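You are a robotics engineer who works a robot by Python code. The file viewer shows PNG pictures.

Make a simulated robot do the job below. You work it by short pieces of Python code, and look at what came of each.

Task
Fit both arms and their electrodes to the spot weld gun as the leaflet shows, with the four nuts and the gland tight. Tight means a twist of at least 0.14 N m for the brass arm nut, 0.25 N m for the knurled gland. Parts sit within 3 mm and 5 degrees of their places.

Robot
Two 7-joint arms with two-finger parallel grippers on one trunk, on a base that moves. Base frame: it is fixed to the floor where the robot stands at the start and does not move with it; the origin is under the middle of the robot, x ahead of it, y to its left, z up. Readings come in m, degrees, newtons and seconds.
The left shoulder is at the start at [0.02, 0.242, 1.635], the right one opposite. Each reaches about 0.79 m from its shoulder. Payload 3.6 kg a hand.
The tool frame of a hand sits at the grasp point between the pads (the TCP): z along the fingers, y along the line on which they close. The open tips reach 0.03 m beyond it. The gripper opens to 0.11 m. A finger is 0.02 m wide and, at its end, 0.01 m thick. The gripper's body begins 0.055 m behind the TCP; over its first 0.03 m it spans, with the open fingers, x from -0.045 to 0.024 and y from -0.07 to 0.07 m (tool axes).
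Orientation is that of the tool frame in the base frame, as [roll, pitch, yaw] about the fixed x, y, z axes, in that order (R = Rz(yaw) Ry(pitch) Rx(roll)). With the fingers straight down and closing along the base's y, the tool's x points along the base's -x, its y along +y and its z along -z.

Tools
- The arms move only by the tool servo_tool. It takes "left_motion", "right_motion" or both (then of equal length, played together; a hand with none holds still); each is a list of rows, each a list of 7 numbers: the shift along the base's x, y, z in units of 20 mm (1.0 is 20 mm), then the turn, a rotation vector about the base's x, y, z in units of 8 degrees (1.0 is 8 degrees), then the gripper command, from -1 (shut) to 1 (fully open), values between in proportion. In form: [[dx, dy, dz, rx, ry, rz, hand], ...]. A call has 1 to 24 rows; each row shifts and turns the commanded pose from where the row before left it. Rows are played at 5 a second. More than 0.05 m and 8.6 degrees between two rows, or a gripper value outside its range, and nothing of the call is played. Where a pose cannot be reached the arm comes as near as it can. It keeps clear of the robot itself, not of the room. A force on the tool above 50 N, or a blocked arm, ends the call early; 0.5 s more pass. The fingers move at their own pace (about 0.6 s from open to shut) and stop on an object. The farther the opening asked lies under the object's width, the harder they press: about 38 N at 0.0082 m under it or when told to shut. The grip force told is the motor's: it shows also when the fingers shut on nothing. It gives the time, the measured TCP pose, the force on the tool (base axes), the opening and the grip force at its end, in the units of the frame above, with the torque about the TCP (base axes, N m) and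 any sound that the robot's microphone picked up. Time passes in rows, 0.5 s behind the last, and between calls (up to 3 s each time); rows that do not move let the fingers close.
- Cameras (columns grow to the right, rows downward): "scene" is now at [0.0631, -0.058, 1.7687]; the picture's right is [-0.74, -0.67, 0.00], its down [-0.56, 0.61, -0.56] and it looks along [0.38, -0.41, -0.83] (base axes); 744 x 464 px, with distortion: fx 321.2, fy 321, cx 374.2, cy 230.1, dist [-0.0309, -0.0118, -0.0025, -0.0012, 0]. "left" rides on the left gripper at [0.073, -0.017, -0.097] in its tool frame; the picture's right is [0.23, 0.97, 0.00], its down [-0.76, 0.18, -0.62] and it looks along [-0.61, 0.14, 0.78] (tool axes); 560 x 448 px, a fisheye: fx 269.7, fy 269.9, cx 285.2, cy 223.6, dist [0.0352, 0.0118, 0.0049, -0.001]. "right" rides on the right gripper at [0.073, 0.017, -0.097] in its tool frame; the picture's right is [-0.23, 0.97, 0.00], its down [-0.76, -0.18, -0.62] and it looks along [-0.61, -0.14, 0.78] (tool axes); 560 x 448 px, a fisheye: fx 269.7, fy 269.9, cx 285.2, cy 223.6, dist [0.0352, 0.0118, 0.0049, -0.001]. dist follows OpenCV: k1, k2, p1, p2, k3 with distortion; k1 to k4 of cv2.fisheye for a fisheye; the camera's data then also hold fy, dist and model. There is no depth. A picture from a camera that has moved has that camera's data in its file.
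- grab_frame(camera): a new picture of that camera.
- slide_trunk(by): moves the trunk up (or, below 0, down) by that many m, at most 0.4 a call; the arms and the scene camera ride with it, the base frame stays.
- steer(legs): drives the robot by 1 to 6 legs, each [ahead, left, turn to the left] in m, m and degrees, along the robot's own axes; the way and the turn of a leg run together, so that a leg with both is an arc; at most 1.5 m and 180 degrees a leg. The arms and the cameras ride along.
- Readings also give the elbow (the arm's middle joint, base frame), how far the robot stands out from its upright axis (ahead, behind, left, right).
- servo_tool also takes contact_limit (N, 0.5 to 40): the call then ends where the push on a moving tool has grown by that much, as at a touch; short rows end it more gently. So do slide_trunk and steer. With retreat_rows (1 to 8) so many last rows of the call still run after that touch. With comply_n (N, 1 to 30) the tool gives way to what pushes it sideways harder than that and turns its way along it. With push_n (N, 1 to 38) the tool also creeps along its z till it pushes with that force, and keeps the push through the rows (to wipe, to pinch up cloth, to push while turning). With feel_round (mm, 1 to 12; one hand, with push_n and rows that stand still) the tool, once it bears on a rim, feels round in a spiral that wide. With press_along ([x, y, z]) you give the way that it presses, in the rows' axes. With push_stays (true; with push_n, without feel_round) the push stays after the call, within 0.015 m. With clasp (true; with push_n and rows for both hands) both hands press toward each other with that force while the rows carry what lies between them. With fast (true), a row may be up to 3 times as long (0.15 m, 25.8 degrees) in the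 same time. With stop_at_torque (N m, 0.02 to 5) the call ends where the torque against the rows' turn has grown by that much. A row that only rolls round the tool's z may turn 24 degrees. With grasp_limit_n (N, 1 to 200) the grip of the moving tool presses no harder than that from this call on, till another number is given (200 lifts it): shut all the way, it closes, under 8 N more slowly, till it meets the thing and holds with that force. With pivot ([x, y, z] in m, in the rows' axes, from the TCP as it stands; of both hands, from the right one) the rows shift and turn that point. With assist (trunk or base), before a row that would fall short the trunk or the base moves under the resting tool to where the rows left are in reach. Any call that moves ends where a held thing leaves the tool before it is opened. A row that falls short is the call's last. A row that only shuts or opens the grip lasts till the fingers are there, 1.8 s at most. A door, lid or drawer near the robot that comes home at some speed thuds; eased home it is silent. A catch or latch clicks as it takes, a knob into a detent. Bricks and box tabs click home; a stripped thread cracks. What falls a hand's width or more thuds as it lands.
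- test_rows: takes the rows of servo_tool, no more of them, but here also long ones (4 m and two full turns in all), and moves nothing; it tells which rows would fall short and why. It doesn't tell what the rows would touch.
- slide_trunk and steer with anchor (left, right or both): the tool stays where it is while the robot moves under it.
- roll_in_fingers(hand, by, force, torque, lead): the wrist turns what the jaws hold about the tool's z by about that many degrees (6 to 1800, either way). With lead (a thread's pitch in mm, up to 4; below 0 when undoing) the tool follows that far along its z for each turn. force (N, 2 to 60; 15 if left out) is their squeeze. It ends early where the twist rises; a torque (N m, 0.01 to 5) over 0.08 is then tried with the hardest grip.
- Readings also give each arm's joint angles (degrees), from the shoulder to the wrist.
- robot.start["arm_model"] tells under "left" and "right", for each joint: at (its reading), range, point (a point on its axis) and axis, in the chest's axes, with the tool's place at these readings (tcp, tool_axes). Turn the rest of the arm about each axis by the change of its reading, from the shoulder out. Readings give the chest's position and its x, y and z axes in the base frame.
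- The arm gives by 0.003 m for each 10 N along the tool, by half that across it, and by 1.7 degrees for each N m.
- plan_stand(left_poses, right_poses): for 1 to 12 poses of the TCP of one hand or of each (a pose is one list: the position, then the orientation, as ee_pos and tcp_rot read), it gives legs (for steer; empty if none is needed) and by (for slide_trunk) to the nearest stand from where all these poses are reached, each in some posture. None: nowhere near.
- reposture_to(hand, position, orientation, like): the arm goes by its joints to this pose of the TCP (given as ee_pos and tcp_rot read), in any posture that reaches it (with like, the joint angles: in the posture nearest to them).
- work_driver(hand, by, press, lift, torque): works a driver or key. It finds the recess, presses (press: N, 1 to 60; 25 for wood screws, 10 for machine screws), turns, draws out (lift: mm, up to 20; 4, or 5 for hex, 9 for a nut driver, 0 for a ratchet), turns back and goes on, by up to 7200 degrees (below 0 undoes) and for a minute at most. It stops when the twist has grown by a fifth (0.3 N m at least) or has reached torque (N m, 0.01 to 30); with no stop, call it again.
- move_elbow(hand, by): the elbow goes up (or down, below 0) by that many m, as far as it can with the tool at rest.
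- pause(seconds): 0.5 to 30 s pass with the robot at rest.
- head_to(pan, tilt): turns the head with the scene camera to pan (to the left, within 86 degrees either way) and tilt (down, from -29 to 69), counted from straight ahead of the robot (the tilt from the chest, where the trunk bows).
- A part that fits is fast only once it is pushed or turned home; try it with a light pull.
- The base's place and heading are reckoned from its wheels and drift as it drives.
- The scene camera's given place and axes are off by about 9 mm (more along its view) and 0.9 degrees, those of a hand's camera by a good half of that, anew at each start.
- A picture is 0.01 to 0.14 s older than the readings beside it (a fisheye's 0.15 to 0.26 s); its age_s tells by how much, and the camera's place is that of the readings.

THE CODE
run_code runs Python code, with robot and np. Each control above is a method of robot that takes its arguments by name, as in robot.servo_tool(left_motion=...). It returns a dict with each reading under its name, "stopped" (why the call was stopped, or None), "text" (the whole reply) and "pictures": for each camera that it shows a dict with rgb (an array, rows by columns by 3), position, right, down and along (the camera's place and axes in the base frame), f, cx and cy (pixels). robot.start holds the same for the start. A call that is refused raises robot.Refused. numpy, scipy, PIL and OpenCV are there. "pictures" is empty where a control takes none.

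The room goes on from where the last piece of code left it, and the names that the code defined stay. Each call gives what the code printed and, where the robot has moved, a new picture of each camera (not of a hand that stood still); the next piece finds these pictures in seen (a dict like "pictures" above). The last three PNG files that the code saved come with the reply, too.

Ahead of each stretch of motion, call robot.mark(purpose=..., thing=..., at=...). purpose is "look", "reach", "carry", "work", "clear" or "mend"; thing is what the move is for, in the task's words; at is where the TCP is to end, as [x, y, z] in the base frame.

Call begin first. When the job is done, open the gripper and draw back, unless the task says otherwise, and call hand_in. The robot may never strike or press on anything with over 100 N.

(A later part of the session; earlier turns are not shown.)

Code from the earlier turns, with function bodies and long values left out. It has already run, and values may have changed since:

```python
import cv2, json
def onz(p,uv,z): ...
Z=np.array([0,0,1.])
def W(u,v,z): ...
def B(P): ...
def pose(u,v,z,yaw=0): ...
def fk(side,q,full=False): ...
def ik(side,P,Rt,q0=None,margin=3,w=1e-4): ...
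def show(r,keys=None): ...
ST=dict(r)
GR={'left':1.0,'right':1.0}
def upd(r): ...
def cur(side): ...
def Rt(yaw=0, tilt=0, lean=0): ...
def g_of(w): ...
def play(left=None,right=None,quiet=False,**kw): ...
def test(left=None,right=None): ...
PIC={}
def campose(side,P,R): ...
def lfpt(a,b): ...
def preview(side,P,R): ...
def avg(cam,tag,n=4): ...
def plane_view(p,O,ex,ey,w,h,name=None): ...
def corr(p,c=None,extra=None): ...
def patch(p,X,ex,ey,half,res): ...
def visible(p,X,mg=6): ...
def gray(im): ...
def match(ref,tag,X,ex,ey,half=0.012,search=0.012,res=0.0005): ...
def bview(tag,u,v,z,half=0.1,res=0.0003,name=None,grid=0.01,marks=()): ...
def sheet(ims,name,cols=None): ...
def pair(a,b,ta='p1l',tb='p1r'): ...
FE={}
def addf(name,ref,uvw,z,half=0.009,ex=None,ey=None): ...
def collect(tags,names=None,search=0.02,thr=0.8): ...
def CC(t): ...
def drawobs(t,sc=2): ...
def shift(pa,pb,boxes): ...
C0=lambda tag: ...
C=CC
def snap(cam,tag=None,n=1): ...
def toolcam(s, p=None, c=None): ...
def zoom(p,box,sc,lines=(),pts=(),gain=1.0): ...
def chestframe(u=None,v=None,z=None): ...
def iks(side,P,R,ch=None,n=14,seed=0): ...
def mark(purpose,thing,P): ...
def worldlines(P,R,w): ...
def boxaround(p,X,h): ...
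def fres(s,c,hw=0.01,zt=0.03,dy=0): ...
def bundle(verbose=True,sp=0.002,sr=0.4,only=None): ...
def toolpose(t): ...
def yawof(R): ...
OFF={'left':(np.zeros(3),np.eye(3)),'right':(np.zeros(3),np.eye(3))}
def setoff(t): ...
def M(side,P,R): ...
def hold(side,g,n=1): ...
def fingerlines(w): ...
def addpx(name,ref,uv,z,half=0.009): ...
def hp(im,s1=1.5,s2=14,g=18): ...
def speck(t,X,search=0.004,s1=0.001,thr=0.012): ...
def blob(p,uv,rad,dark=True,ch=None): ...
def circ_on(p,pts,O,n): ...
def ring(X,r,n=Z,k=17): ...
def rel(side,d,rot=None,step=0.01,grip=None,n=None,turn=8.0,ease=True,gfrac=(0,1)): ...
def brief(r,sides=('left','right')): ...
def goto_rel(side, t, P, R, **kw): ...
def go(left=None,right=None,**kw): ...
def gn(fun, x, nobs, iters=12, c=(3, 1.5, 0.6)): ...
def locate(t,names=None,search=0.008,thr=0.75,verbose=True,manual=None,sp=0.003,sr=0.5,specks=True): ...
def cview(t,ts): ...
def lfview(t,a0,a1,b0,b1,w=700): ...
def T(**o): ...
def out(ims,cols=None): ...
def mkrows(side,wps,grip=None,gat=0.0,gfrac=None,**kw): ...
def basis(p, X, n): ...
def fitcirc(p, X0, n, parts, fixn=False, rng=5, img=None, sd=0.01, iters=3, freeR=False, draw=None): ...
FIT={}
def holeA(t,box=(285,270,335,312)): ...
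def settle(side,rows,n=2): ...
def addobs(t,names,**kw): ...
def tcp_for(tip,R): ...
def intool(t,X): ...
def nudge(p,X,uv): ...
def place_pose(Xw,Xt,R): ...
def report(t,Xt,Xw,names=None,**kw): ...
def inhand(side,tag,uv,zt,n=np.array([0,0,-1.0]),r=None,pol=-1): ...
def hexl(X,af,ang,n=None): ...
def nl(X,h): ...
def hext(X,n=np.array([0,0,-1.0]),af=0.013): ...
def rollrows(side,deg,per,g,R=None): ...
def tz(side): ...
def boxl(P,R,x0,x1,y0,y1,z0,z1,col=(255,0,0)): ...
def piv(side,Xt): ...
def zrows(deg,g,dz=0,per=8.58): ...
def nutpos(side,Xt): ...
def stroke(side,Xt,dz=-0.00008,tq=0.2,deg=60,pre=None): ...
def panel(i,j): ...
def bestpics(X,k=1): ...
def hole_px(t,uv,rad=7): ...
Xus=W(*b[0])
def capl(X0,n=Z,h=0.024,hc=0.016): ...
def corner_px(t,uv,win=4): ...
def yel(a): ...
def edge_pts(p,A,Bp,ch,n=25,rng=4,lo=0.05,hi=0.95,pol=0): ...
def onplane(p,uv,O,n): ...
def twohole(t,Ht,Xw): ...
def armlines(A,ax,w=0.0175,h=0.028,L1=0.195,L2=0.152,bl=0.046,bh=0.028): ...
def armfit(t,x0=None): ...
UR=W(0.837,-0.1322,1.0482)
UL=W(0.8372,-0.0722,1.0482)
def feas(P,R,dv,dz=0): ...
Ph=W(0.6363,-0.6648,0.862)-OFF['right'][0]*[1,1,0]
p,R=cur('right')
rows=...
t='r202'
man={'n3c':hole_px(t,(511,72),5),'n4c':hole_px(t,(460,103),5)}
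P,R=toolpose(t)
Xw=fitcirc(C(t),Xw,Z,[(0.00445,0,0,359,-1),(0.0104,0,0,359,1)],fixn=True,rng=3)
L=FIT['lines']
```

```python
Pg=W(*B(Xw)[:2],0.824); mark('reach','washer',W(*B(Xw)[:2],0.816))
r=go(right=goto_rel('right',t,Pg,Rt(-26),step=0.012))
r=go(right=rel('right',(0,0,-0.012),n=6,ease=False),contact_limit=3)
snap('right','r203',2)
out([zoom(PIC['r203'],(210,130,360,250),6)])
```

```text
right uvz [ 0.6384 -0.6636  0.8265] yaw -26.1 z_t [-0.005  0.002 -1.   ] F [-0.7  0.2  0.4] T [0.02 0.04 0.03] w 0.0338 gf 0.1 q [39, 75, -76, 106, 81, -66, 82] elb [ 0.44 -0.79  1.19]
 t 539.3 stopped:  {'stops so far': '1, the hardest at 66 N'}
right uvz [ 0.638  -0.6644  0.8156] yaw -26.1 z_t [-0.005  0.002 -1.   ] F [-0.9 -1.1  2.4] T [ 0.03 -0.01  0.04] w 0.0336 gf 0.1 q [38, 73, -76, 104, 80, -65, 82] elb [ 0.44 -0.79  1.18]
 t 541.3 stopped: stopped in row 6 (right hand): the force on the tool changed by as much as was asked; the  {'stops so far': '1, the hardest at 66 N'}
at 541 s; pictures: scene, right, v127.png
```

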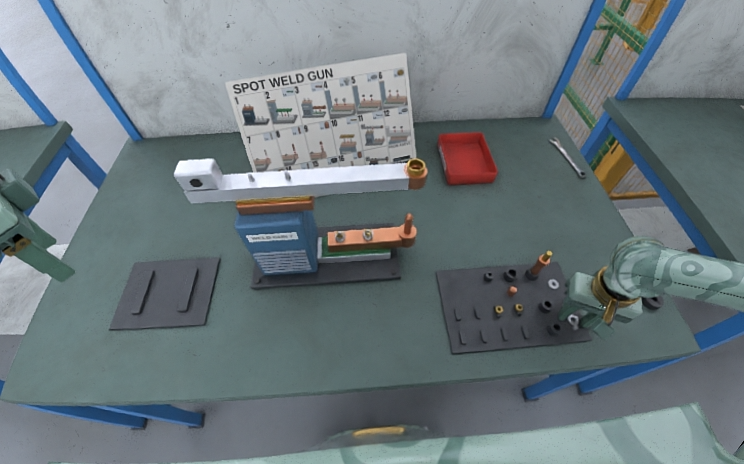

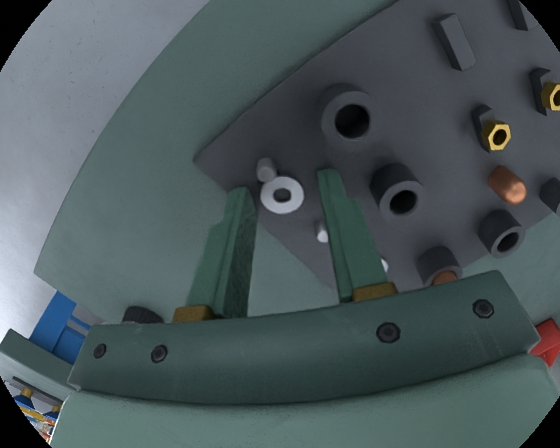

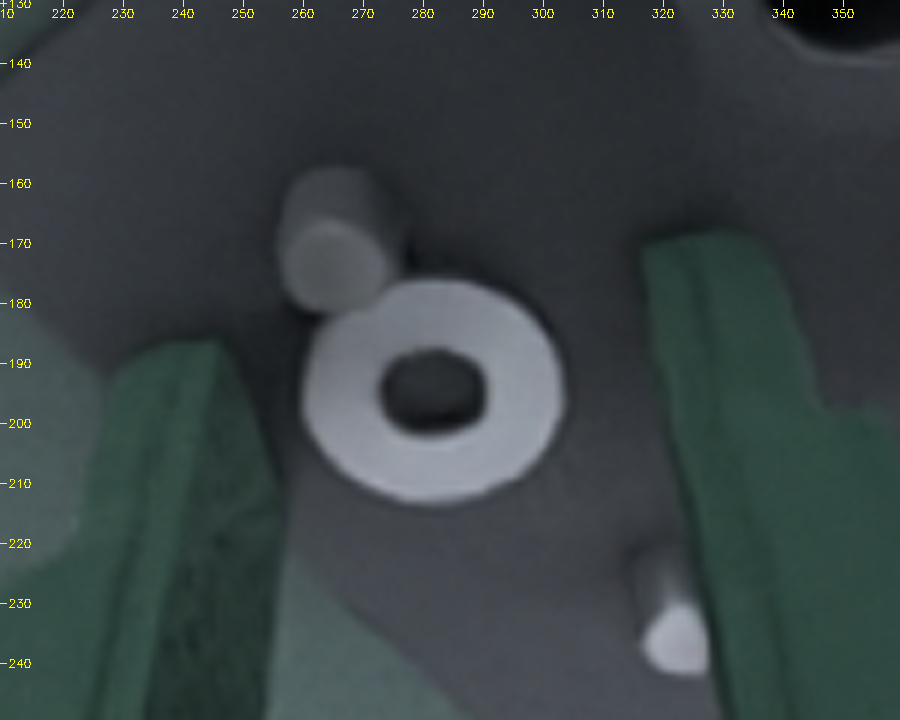

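```python
r=play(right=hold('right',-1,1),grasp_limit_n=25)
w=ST['right_grip_width']
if 0.018<w<0.023:
    mark('carry','washer',UR+W(0,0,0.035))
    r=go(right=rel('right',(0,0,0.02),n=3),contact_limit=8)
    snap('right','r204',2)
    Xt=inhand('right','r204',(284,194),0.0249,r=0.00445); print(Xt*1e3)
    tc=toolcam('right',PIC['r204'])
    out([zoom(tc,(230,150,340,240),8,lines=[ring(Xt,0.00445,Z,33),ring(Xt,0.011,Z,33)])])
```

```text
right uvz [ 0.638  -0.6648  0.8158] yaw -26.1 z_t [-0.009  0.002 -1.   ] F [0.4 0.  0.9] T [-0.02 -0.04  0.01] w 0.0197 gf 22.1 q [38, 73, -76, 104, 80, -66, 81] elb [ 0.44 -0.79  1.18]
 t 542.5 stopped:  {'left_mean force': [-0.11, 0.1, 0.03], 'right_mean force': [-0.52, 0.01, 1.18], 'stops so far': '1, the hardest at 66 N'}
right uvz [ 0.638  -0.6644  0.8371] yaw -26.1 z_t [-0.009  0.002 -1.   ] F [-0.1 -0.1 -0.5] T [-0.03  0.01 -0.03] w 0.0196 gf 22.0 q [39, 76, -75, 107, 82, -68, 82] elb [ 0.43 -0.79  1.19]
 t 543.7 stopped:  {'stops so far': '1, the hardest at 66 N'}
[ 0.6557 -0.0542 24.8998]
at 544 s; pictures: scene, right, v128.png
```

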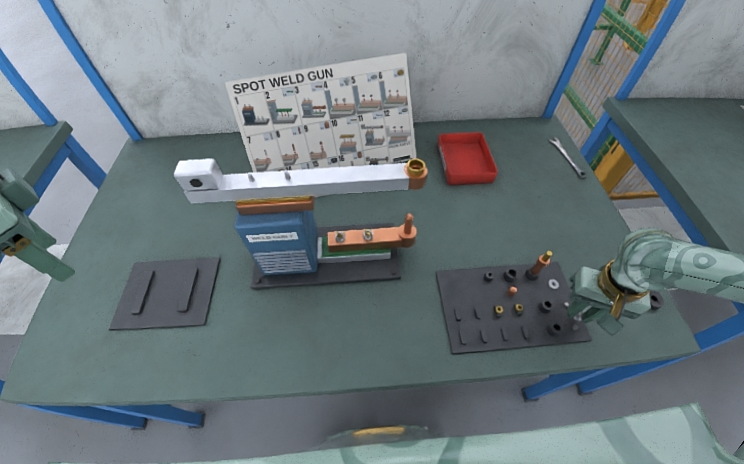

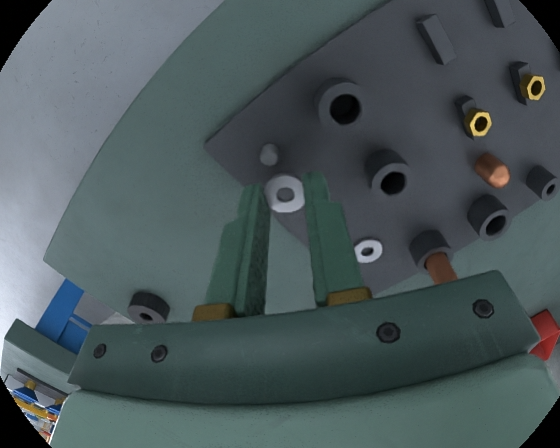

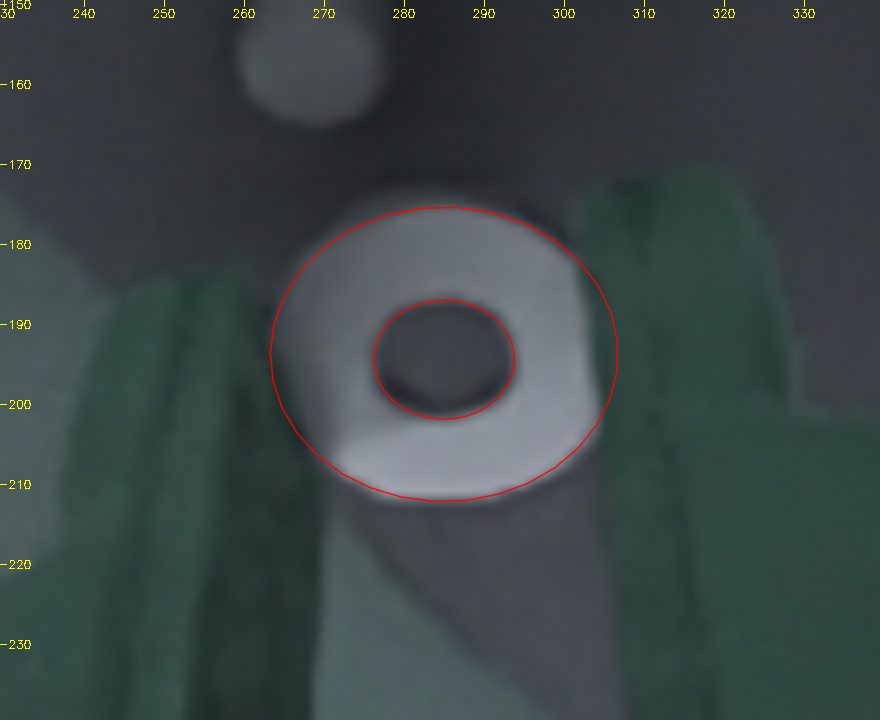

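```python
Ph=W(0.8372,-0.0722,1.110)-OFF['right'][0]*[1,1,0]
mark('carry','washer',UL+W(0,0,0.014))
rows=mkrows('right',[(W(0.645,-0.62,0.93),Rt(-26)),(W(0.70,-0.42,1.07),Rt(-22)),(W(0.76,-0.27,1.112),Rt(-20))],step=0.038)
r=go(right=rows)
r=upd(robot.steer(legs=[[0,0.085,0]])); brief(r); print(ST['robot x, y, heading'],B(ST['chest position']))
r=go(right=settle('right',mkrows('right',[(Ph,Rt(-20))],step=0.025)))
snap('right','r205',2); snap('scene','s205',2)
out([zoom(PIC['r205'],(190,100,390,260),6)])
```

```text
right uvz [ 0.7604 -0.2695  1.1122] yaw -20.3 z_t [-0.002  0.004 -1.   ] F [-0.5  0.2 -0.9] T [ 0.03 -0.02 -0.01] w 0.0196 gf 21.9 q [90, 14, -79, 94, 129, -124, 143] elb [ 0.68 -0.54  1.25]
 t 547.2 stopped:  {'stops so far': '1, the hardest at 66 N'}
left uvz [0.6792 0.2361 1.1031] yaw -44.6 z_t [ 0.004  0.001 -1.   ] F [-0.2 -0.1  0.8] T [0.01 0.   0.02] w 0.0617 gf 0.0 q [111, 84, -104, 120, 128, -110, 27] elb [0.42 0.38 1.28]
right uvz [ 0.7612 -0.1861  1.1118] yaw -20.3 z_t [-0.003  0.007 -1.   ] F [-0.  -0.8 -0.4] T [ 0.01 -0.01 -0.01] w 0.0196 gf 22.5 q [89, 15, -79, 94, 129, -124, 143] elb [ 0.68 -0.46  1.25]
 t 548.5 stopped:  {'stops so far': '1, the hardest at 66 N'}
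[0.2449, -0.2705, -19.7] [ 0.3493 -0.1684  1.2756]
right uvz [ 0.8373 -0.0707  1.111 ] yaw -20.2 z_t [-0.001 -0.002 -1.   ] F [ 0.5 -0.1 -0.5] T [-0.02  0.    0.01] w 0.0196 gf 22.0 q [92, -15, -74, 45, 119, -124, 122] elb [ 0.66 -0.3   1.26]
 t 550.3 stopped:  {'left_mean force': [0.11, 0.05, -0.37], 'right_mean force': [0.75, 0.06, -0.13], 'stops so far': '1, the hardest at 66 N'}
at 550 s; pictures: scene, right, left, v129.png
```

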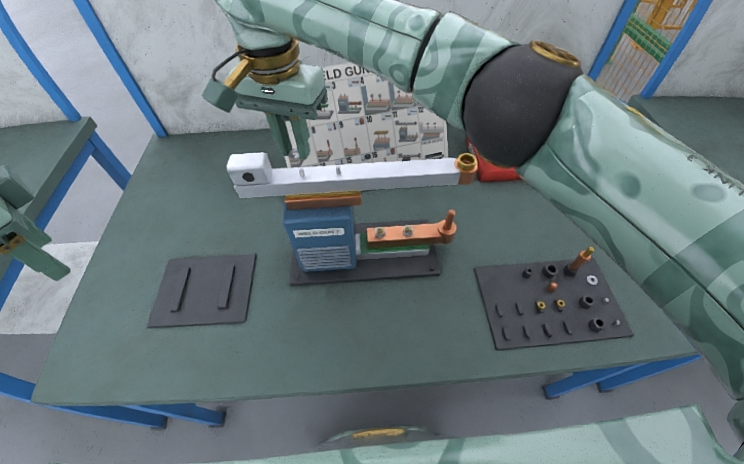

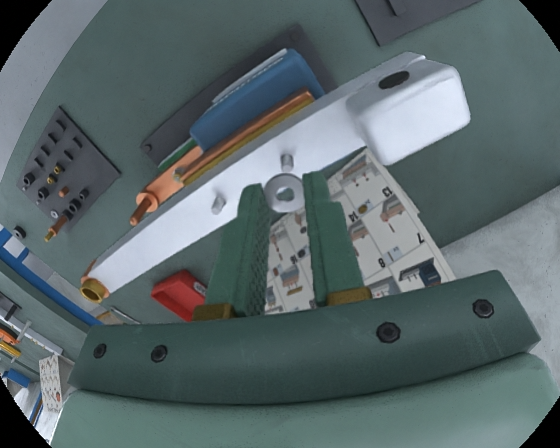

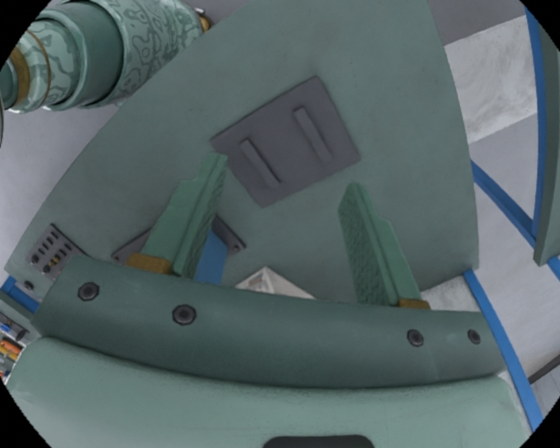

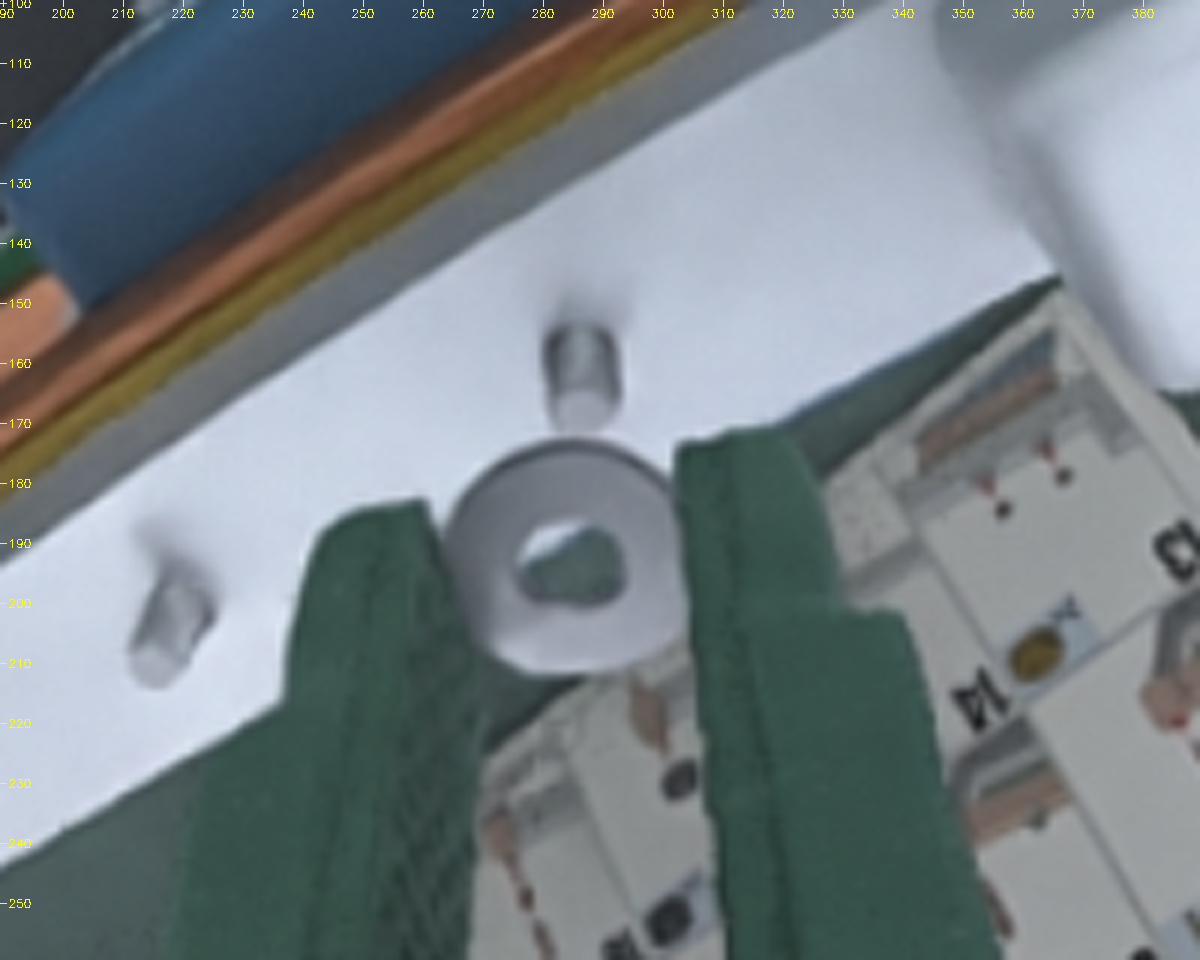

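```python
t='r205'
print(B(FE['uLt']['X']),B(FE['uRt']['X']))
OFF['right']=(W(-0.0015,0,-0.0018),OFF['right'][1])
LF=[k for k in FE if k[0]=='L']
locate(t,LF,manual={'uLt':(286.6,167.9),'uRt':(215.8,210.8)},sp=0.002,sr=0.3)
P,R=toolpose(t); print(B(P))
def studl(X): return [ring(X,0.0031,Z,25),ring(X-0.0012*Z,0.004,Z,25),ring(X-0.0137*Z,0.0043,Z,25)]
def enh(im,lo=90,hi=240): return np.clip((im.astype(float)-lo)*255/(hi-lo),0,255).astype(np.uint8)
ims=[]
for X,bx in ((UL,(268,145,308,185)),(UR,(198,182,238,222))):
    ims.append(enh(zoom(C(t),bx,16))); ims.append(zoom(C(t),bx,16,lines=studl(X)))
out(ims,2)
Xt=inhand('right',t,(285,194),0.0249,r=0.00445); print(Xt*1e3, (B(P+R@Xt)-B(UL))*1e3)
```

```text
[ 0.838  -0.0709  1.0479] [ 0.8367 -0.1321  1.0486]
r205 9 {'L00': 0.4, 'L01': 0.2, 'L02': 0.1, 'L12': 0.2, 'L30': 0.3, 'L31': 0.3, 'L41': 0.5, 'uLt': 0.1, 'uRt': 3.7}
off right [-1.1 -0.  -3.8] [ 0.01 -0.09  0.26]
[ 0.8361 -0.0707  1.1072]
[ 0.4884  0.1545 24.9001] [-1.4553  1.7293 34.1141]
at 550 s; pictures: v130.png
```

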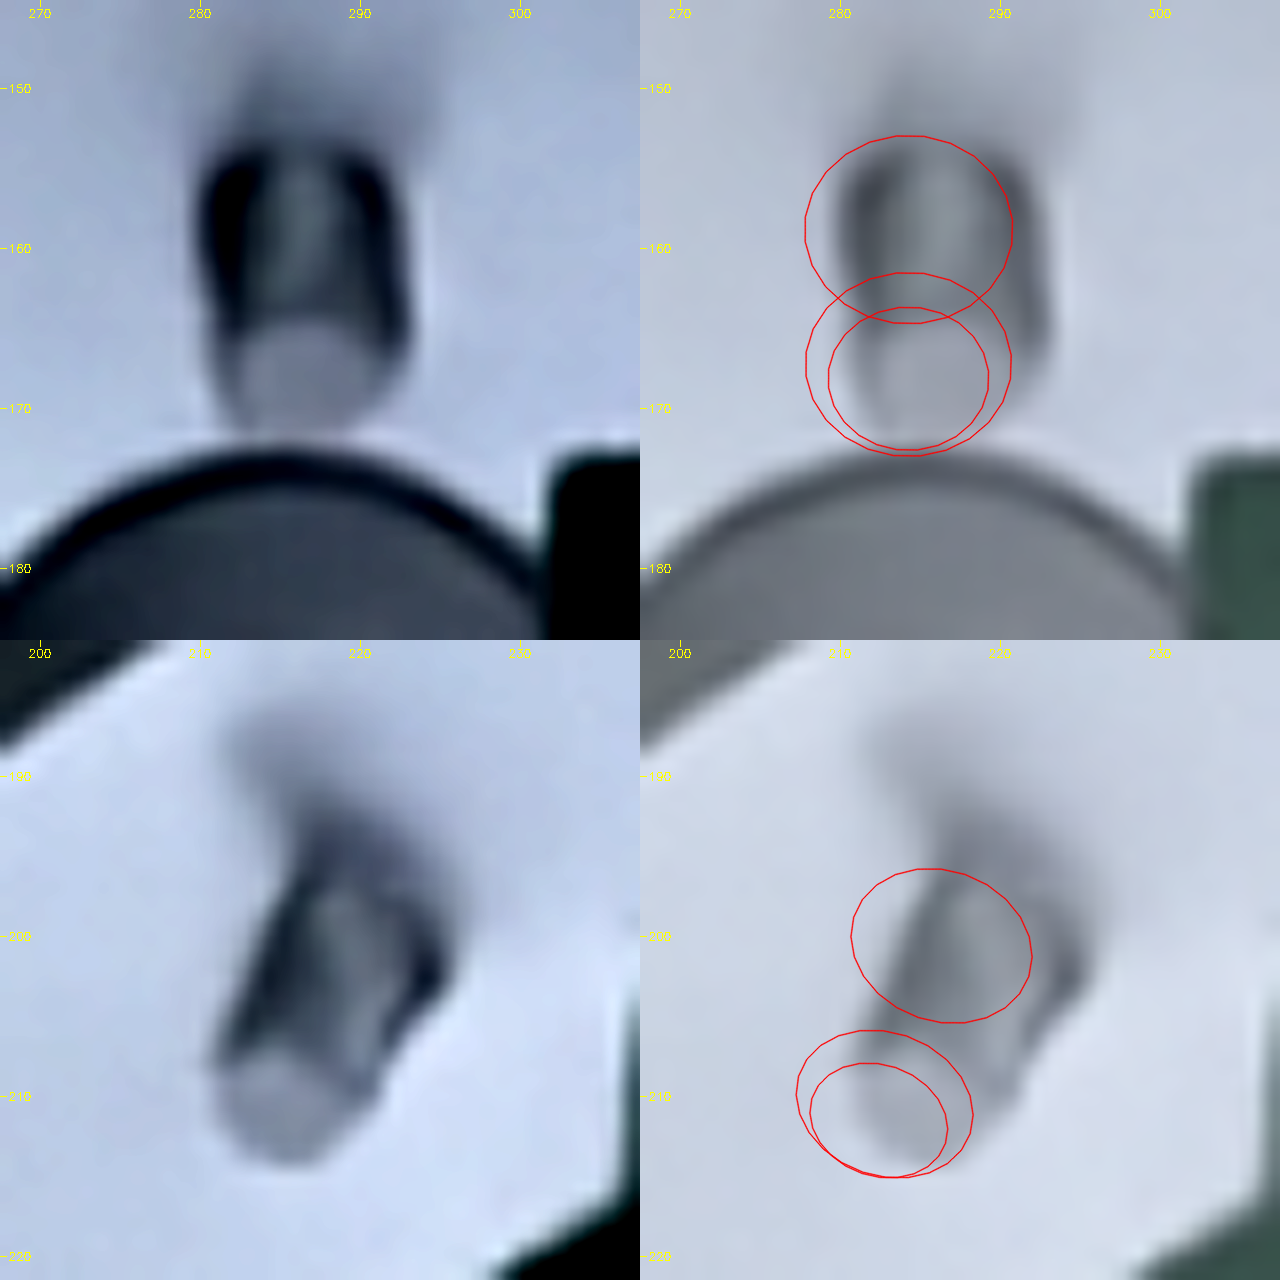

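```python
FE['uLt']['X']=UL.copy(); FE['uRt']['X']=UR.copy()
def relocate(t,names,man,off=(-0.0015,0,-0.0018),sp=0.002,sr=0.3):
    s=PIC[t]['cam']; PIC[t].pop('d0',None); OFF[s]=(W(*off),np.eye(3)); locate(t,names,manual=man,sp=sp,sr=sr)
    P,R=toolpose(t); print('tool',B(P),'reading',B(PIC[t]['tcp'])); return P,R
man={'uLt':(286.6,168.2),'uRt':(215.6,210.7)}
for names in (LF,[]):
    P,R=relocate(t,names,man); print((B(P+R@Xt)-B(UL))*1e3, intool(t,UL)*1e3)
```

```text
r205 9 {'L00': 0.1, 'L01': 0.1, 'L02': 0.3, 'L12': 0.1, 'L30': 0.5, 'L31': 0.6, 'L41': 0.2, 'uLt': 0.1, 'uRt': 0.7}
off right [-2.6 -1.  -2. ] [ 0.12 -0.03  0.42]
tool [ 0.8347 -0.0717  1.109 ] reading [ 0.8373 -0.0707  1.111 ]
[-2.9555  0.8528 35.9008] [-2.5869  0.3378 60.8005]
r205 2 {'uLt': 0.2, 'uRt': 0.3}
off right [-2.5 -0.6 -1.9] [-0.19  0.06  0.06]
tool [ 0.8348 -0.0713  1.1091] reading [ 0.8373 -0.0707  1.111 ]
[-2.8643  1.0535 36.0074] [-2.5593  0.3398 60.9074]
at 550 s; pictures: none, as the robot has not moved
```

```python
P,R=relocate(t,LF,man)
Pt=place_pose(UL+0.0045*Z,Xt,Rt(-20))
r=go(right=settle('right',goto_rel('right',t,Pt,Rt(-20),step=0.010)))
snap('right','r206',2); t='r206'
out([zoom(PIC[t],(180,140,340,260),8)])
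```

```text
r205 9 {'L00': 0.1, 'L01': 0.1, 'L02': 0.3, 'L12': 0.1, 'L30': 0.5, 'L31': 0.6, 'L41': 0.2, 'uLt': 0.1, 'uRt': 0.7}
off right [-2.6 -1.  -2. ] [ 0.12 -0.03  0.42]
tool [ 0.8347 -0.0717  1.109 ] reading [ 0.8373 -0.0707  1.111 ]
right uvz [ 0.8401 -0.0706  1.0776] yaw -20.2 z_t [-0.001 -0.002 -1.   ] F [ 0.1 -0.4  0.2] T [0.   0.   0.04] w 0.0196 gf 21.7 q [88, -15, -75, 44, 114, -120, 118] elb [ 0.66 -0.3   1.24]
 t 551.8 stopped:  {'left_mean force': [0.28, -0.21, -0.4], 'right_mean force': [0.17, 0.08, 0.07], 'stops so far': '1, the hardest at 66 N'}
at 552 s; pictures: scene, right, v131.png
```

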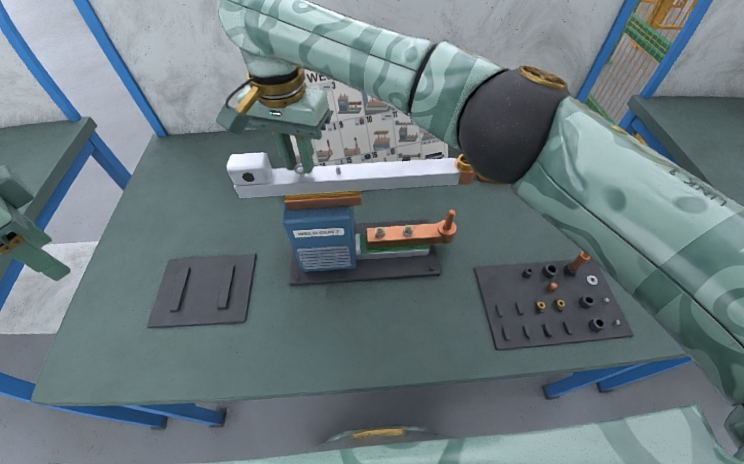

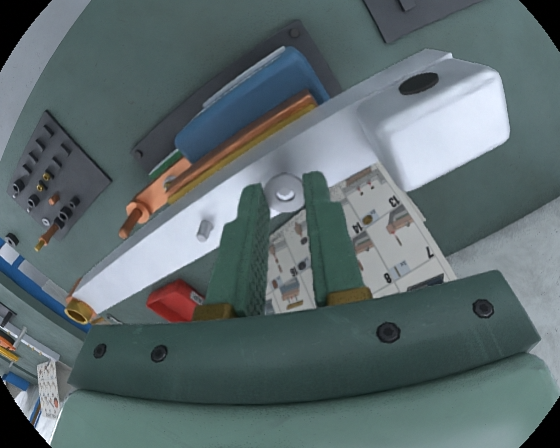

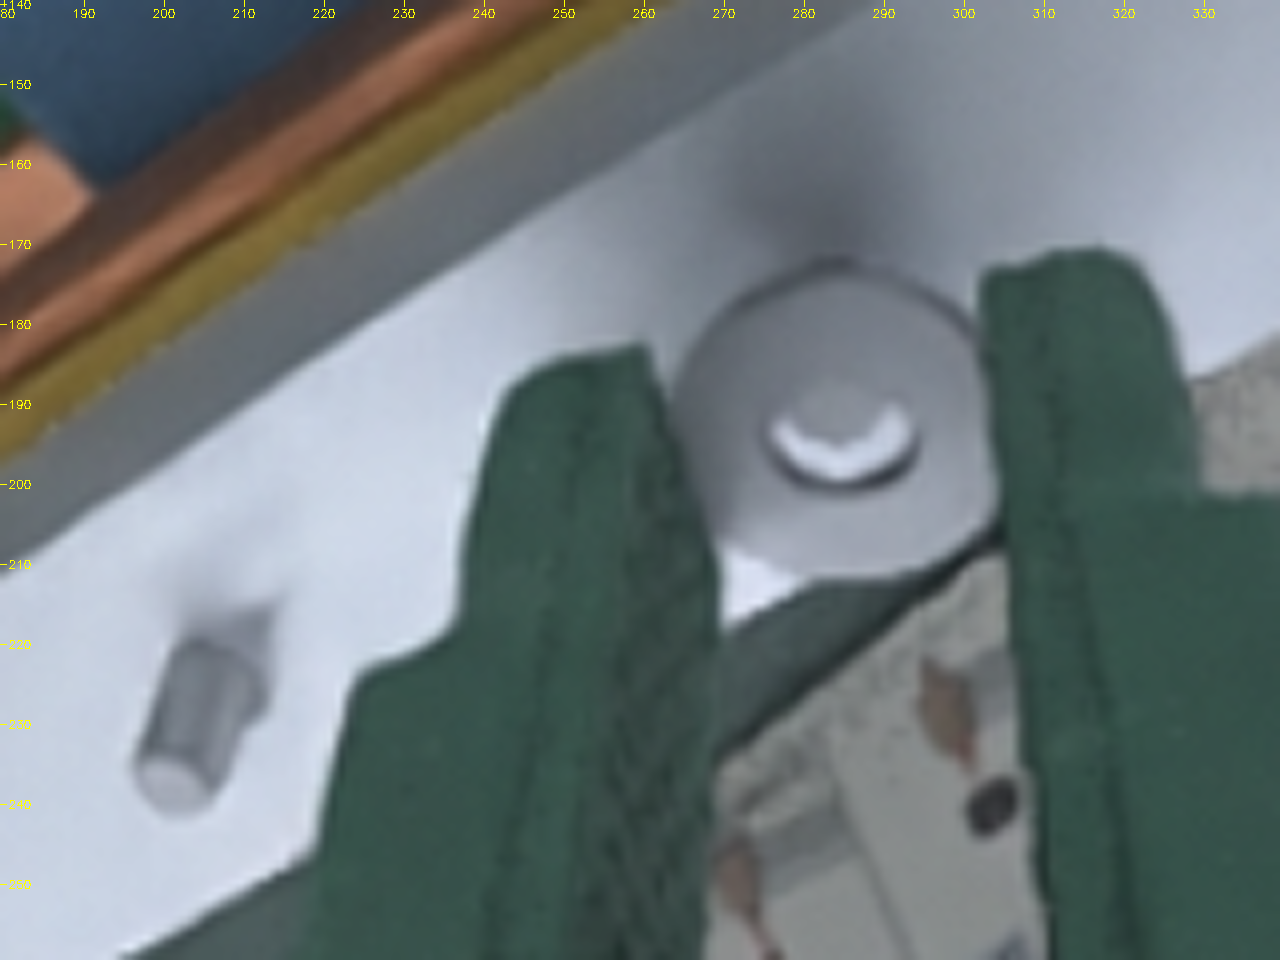

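```python
man={'uLt':(284.7,189.6),'uRt':(201.7,237.6)}
P,R=relocate(t,LF,man); print((B(P+R@Xt)-B(UL))*1e3)
out([zoom(C(t),(262,170,308,216),16,lines=studl(UL)[:2]+[(ring(P+R@Xt,0.00445,Z,25),(0,255,0))]),zoom(C(t),(185,208,231,254),16,lines=studl(UR))])
```

```text
r206 9 {'L00': 0.2, 'L01': 0.1, 'L02': 0.5, 'L12': 0.1, 'L30': 0.4, 'L31': 0.6, 'L41': 0.2, 'uLt': 0.2, 'uRt': 0.3}
off right [-1.4 -2.2 -1.3] [0.15 0.01 0.3 ]
tool [ 0.8387 -0.0728  1.0763] reading [ 0.8401 -0.0706  1.0776]
[ 1.0876 -0.2852  3.1787]
at 552 s; pictures: v132.png
```

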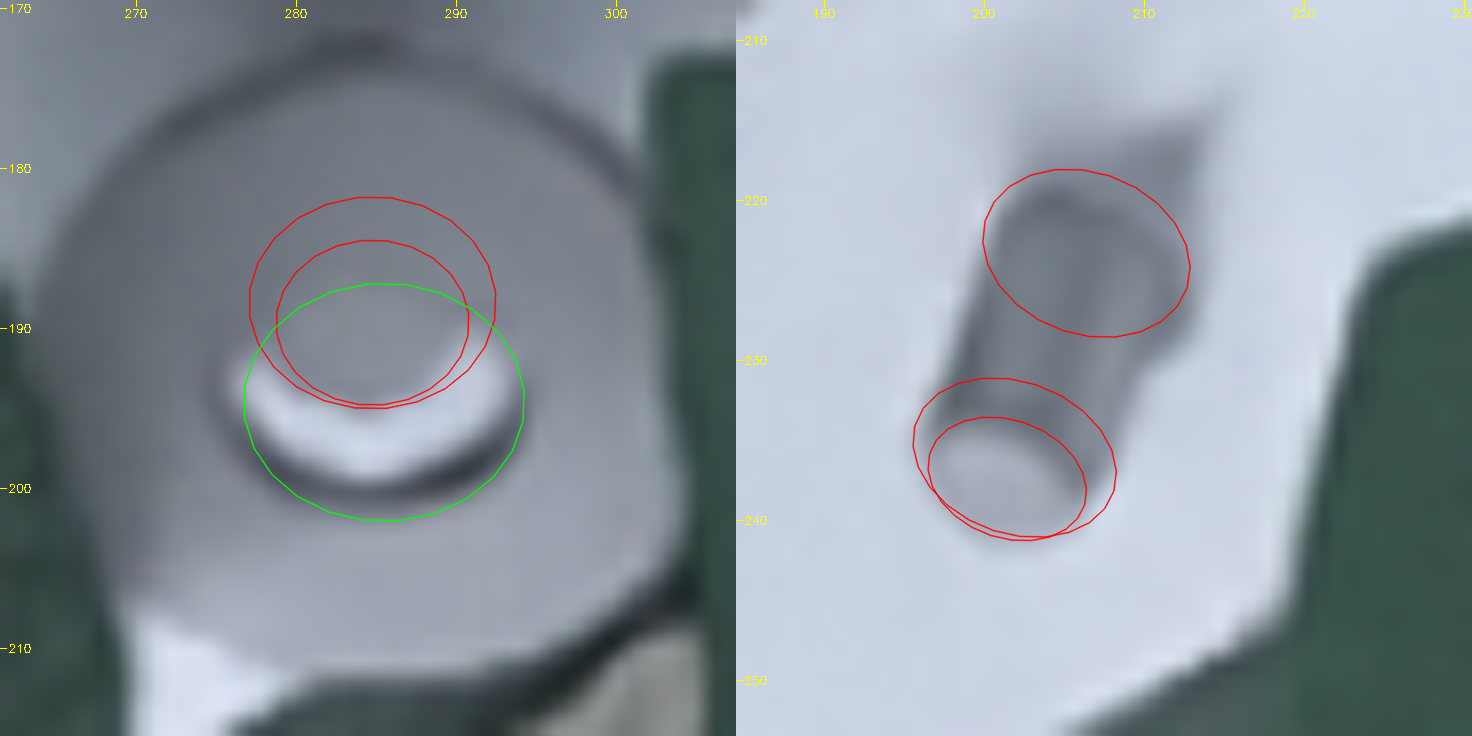

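```python
p,R=cur('right')
rows=mkrows('right',[(p+W(-0.0008,0.0002,-0.0005),R)],n=1)+[[0,0,-0.0021/0.02,0,0,0,-1.0]]*8
r=go(right=rows,contact_limit=3)
snap('right','r207',2); t='r207'
out([zoom(PIC[t],(180,140,340,270),7)])
```

```text
right uvz [ 0.8395 -0.0712  1.0648] yaw -20.2 z_t [-0.001 -0.002 -1.   ] F [-0.5  0.2 -1. ] T [0. 0. 0.] w 0.0196 gf 22.3 q [87, -15, -76, 44, 113, -118, 118] elb [ 0.67 -0.3   1.23]
 t 554.2 stopped: stopped in row 9 (right hand): the force on the tool changed by as much as was asked; the  {'stops so far': '1, the hardest at 66 N'}
at 554 s; pictures: scene, right, v133.png
```

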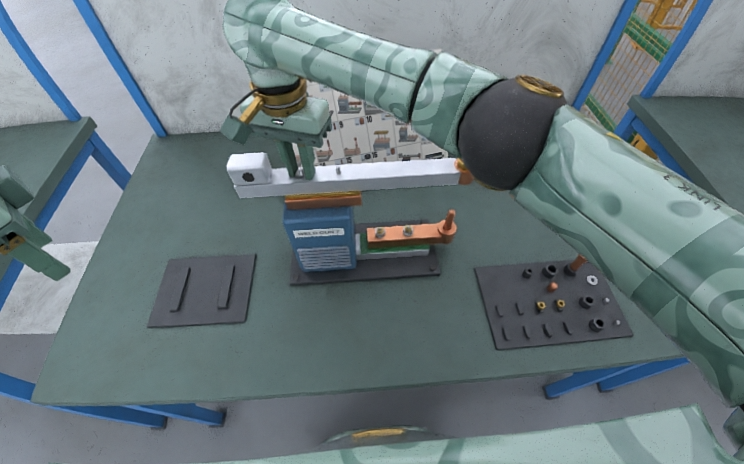

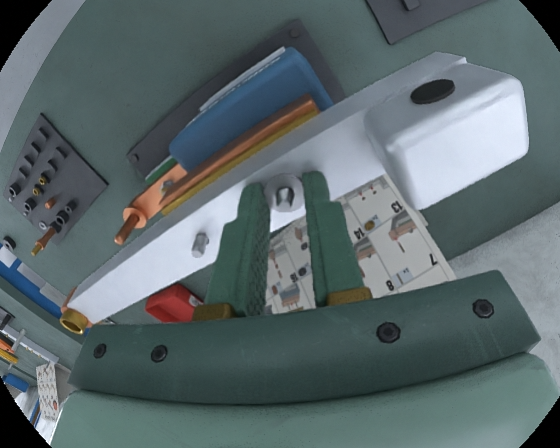

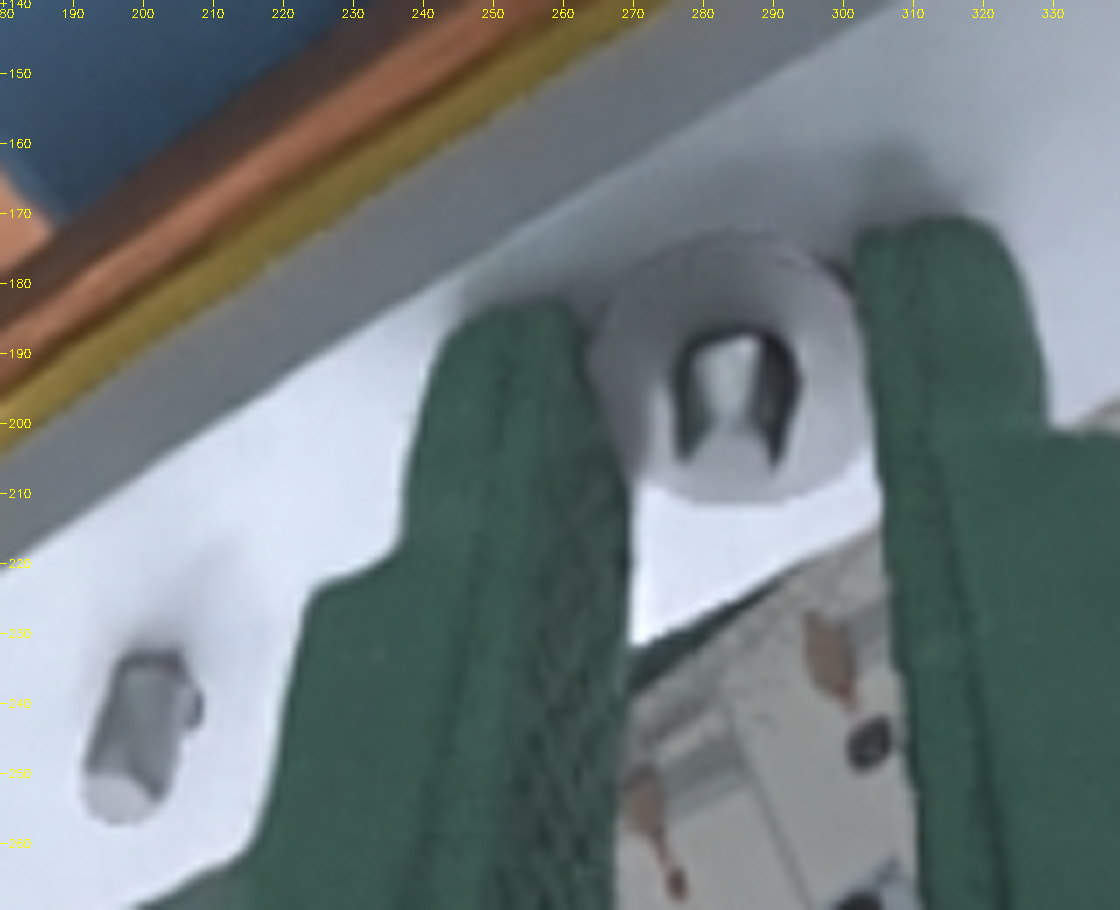

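```python
p,R=cur('right'); ULr=p.copy()
mark('clear','washer',p+W(0,0,0.04))
r=play(right=hold('right',g_of(0.034),1),quiet=True)
r=go(right=rel('right',(0,0,0.038),step=0.016))
snap('right','r208')
Ph=W(0.7169,-0.6544,0.868)+W(0.0015,0.001,0)
mark('reach','washer',Ph)
rows=mkrows('right',[(W(0.765,-0.27,1.11),Rt(-25)),(W(0.715,-0.55,1.03),Rt(-65)),(W(0.714,-0.655,0.945),Rt(-92)),(Ph,Rt(-97))],step=0.036)
print(len(rows))
r=go(right=settle('right',rows))
snap('right','r209',2)
out([zoom(PIC['r208'],(190,120,350,250),6)])
```

```text
right uvz [ 0.84   -0.0714  1.1024] yaw -20.2 z_t [-0.001 -0.002 -1.   ] F [-0.2 -0.9  0.5] T [ 0.07 -0.03  0.  ] w 0.0335 gf 0.1 q [91, -15, -74, 44, 118, -123, 121] elb [ 0.66 -0.3   1.26]
 t 556.3 stopped:  {'stops so far': '1, the hardest at 66 N'}
22
right uvz [ 0.7179 -0.6541  0.8669] yaw -97.0 z_t [-0.002  0.    -1.   ] F [ 0.8 -0.   0.7] T [ 0.01  0.01 -0.02] w 0.0335 gf 0.1 q [54, 73, -78, 88, 99, -74, 134] elb [ 0.47 -0.7   1.2 ]
 t 561.1 stopped:  {'left_mean force': [-0.1, 0.18, -0.18], 'right_mean force': [0.74, -0.15, -0.06], 'stops so far': '1, the hardest at 66 N'}
at 561 s; pictures: scene, right, v134.png
```

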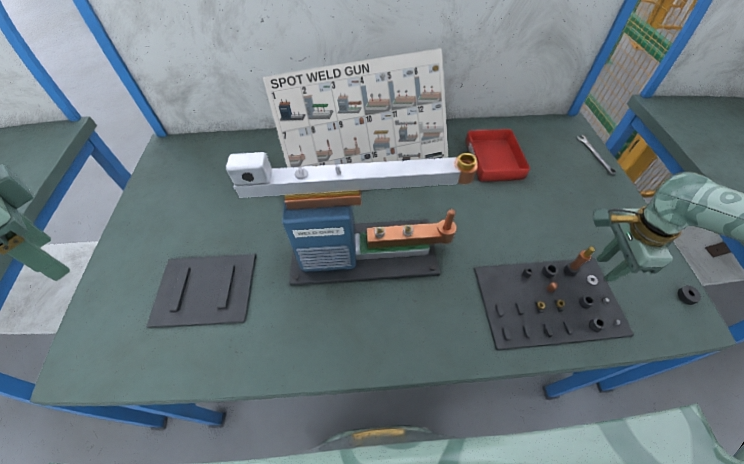

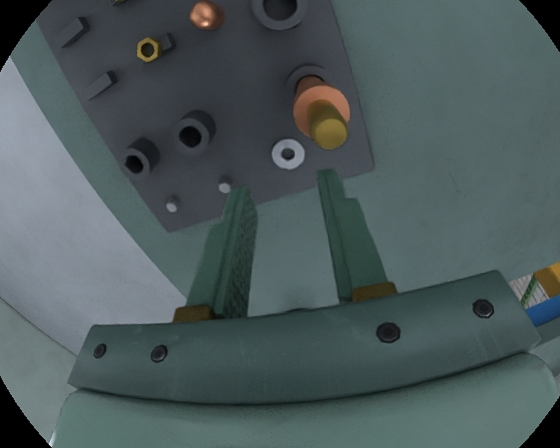

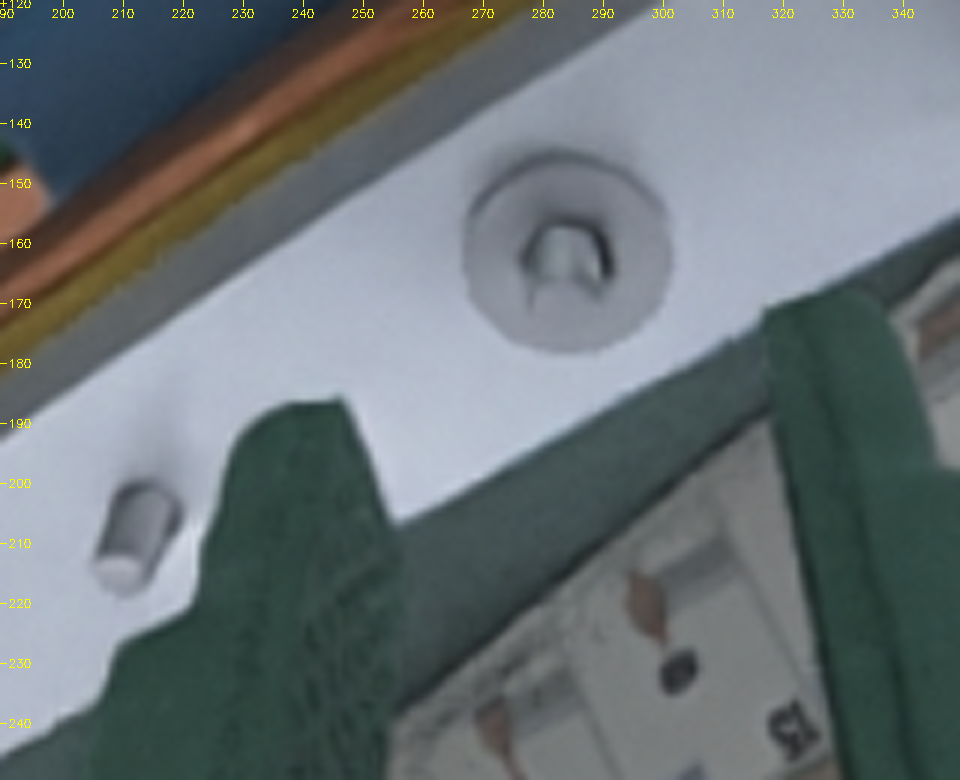

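```python
t='r209'
man={'n4c':hole_px(t,(148,49),5)}
P,R=relocate(t,[],man)
Xw=onz(C(t),(288,153),0.789); Xw=fitcirc(C(t),Xw,Z,[(0.0043,0,0,359,-1),(0.0111,0,0,359,1)],fixn=True,rng=3); print('w3',B(Xw),FIT['res'].std(),B(FE['w3']['X']))
L=FIT['lines']
print('shank top in tool',intool(t,Xus)*1e3, B(Xus))
out([zoom(C(t),(255,55,375,185),8,lines=L+[ring(Xus,0.005,Z,25),ring(Xus-0.0224*Z,0.011,Z,25),ring(W(*B(Xus)[:2],0.805),0.0125,Z,25)])])
```

```text
r209 1 {'n4c': 0.0}
off right [-2.8 -0.2 -1.9] [ 0.12  0.14 -0.07]
tool [ 0.7151 -0.6543  0.865 ] reading [ 0.7179 -0.6541  0.8669]
w3 [ 0.7166 -0.6541  0.789 ] 0.37033429191040457 [ 0.7169 -0.6544  0.7902]
shank top in tool [ 41.9071  24.198  -13.4634] [ 0.7444 -0.6157  0.8784]
at 561 s; pictures: v135.png
```

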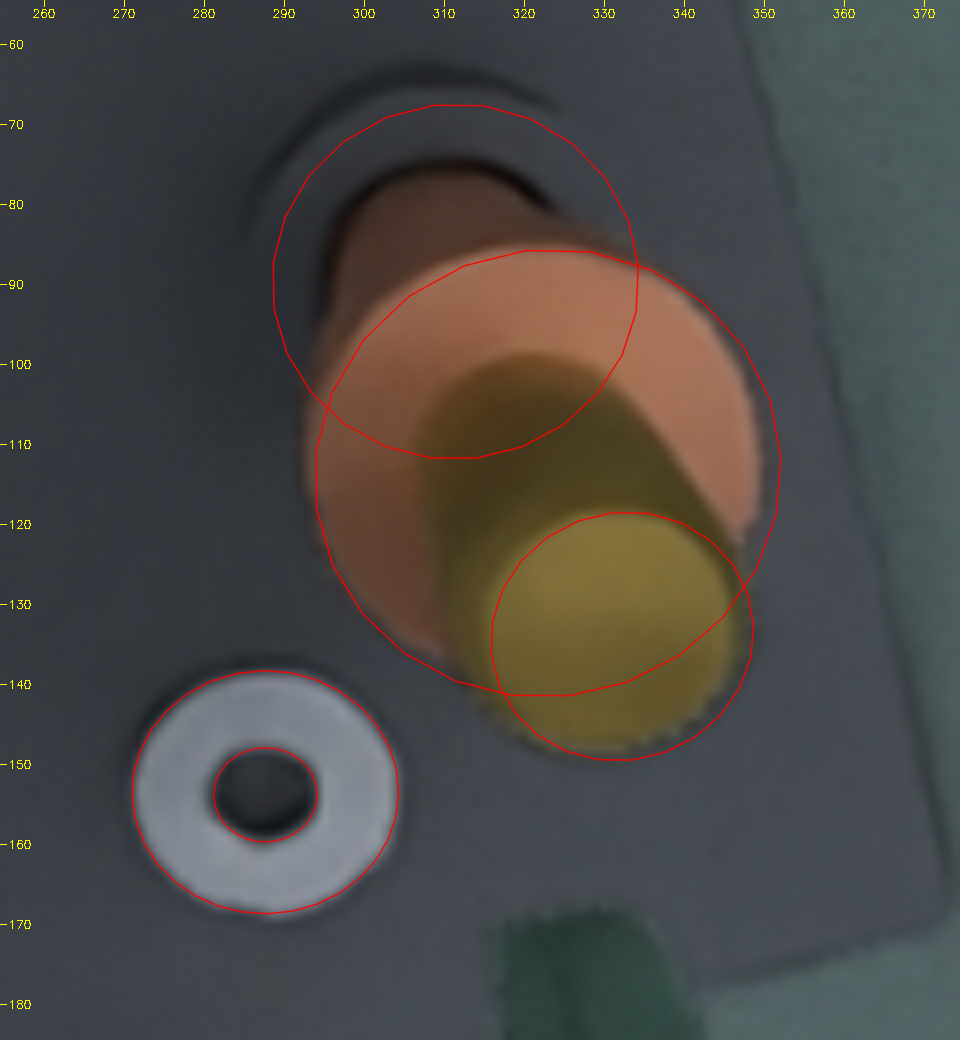

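```python
Pg=W(*B(Xw)[:2],0.8245); mark('reach','washer',W(*B(Xw)[:2],0.816))
rows=goto_rel('right',t,Pg,Rt(-97),step=0.008,ease=False)+[[0,0,-0.002/0.02,0,0,0,GR['right']]]*7
r=go(right=rows,contact_limit=3)
if abs(B(cur('right')[0])[2]-0.816)<0.002:
    r=play(right=hold('right',-1,1),grasp_limit_n=25)
    if 0.018<ST['right_grip_width']<0.023:
        mark('carry','washer',UR+W(0,0,0.014))
        r=go(right=rel('right',(0,0,0.02),n=3),contact_limit=8)
snap('right','r210',2)
Xt=inhand('right','r210',(284.5,194),0.0249,r=0.00445); print(Xt*1e3)
tc=toolcam('right',PIC['r210'])
out([zoom(tc,(230,150,340,240),8,lines=[ring(Xt,0.00445,Z,33),ring(Xt,0.011,Z,33)])])
```

```text
right uvz [ 0.7203 -0.6536  0.8154] yaw -97.0 z_t [ 0. -0. -1.] F [-1.1  0.3  1.9] T [0.01 0.01 0.  ] w 0.0335 gf 0.1 q [50, 67, -78, 80, 96, -67, 130] elb [ 0.48 -0.69  1.16]
 t 564.8 stopped: stopped in row 13 (right hand): the force on the tool changed by as much as was asked; the {'stops so far': '1, the hardest at 66 N'}
right uvz [ 0.7201 -0.6533  0.8155] yaw -97.0 z_t [ 0.002 -0.002 -1.   ] F [-0.9  0.3  1.6] T [0.02 0.06 0.01] w 0.0203 gf 22.9 q [50, 68, -78, 80, 96, -67, 130] elb [ 0.48 -0.69  1.16]
 t 566.2 stopped:  {'left_mean force': [0.08, -0.05, 0.01], 'right_mean force': [-0.24, 0.06, 1.37], 'stops so far': '1, the hardest at 66 N'}
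right uvz [ 0.7171 -0.6543  0.8368] yaw -97.0 z_t [ 0.003 -0.002 -1.   ] F [-0.3  0.8  0.5] T [ 0.02  0.02 -0.01] w 0.0202 gf 21.9 q [51, 70, -78, 84, 97, -70, 132] elb [ 0.47 -0.69  1.18]
 t 567.4 stopped:  {'stops so far': '1, the hardest at 66 N'}
[-1.3963 -0.2123 24.8998]
at 567 s; pictures: scene, right, v136.png
```

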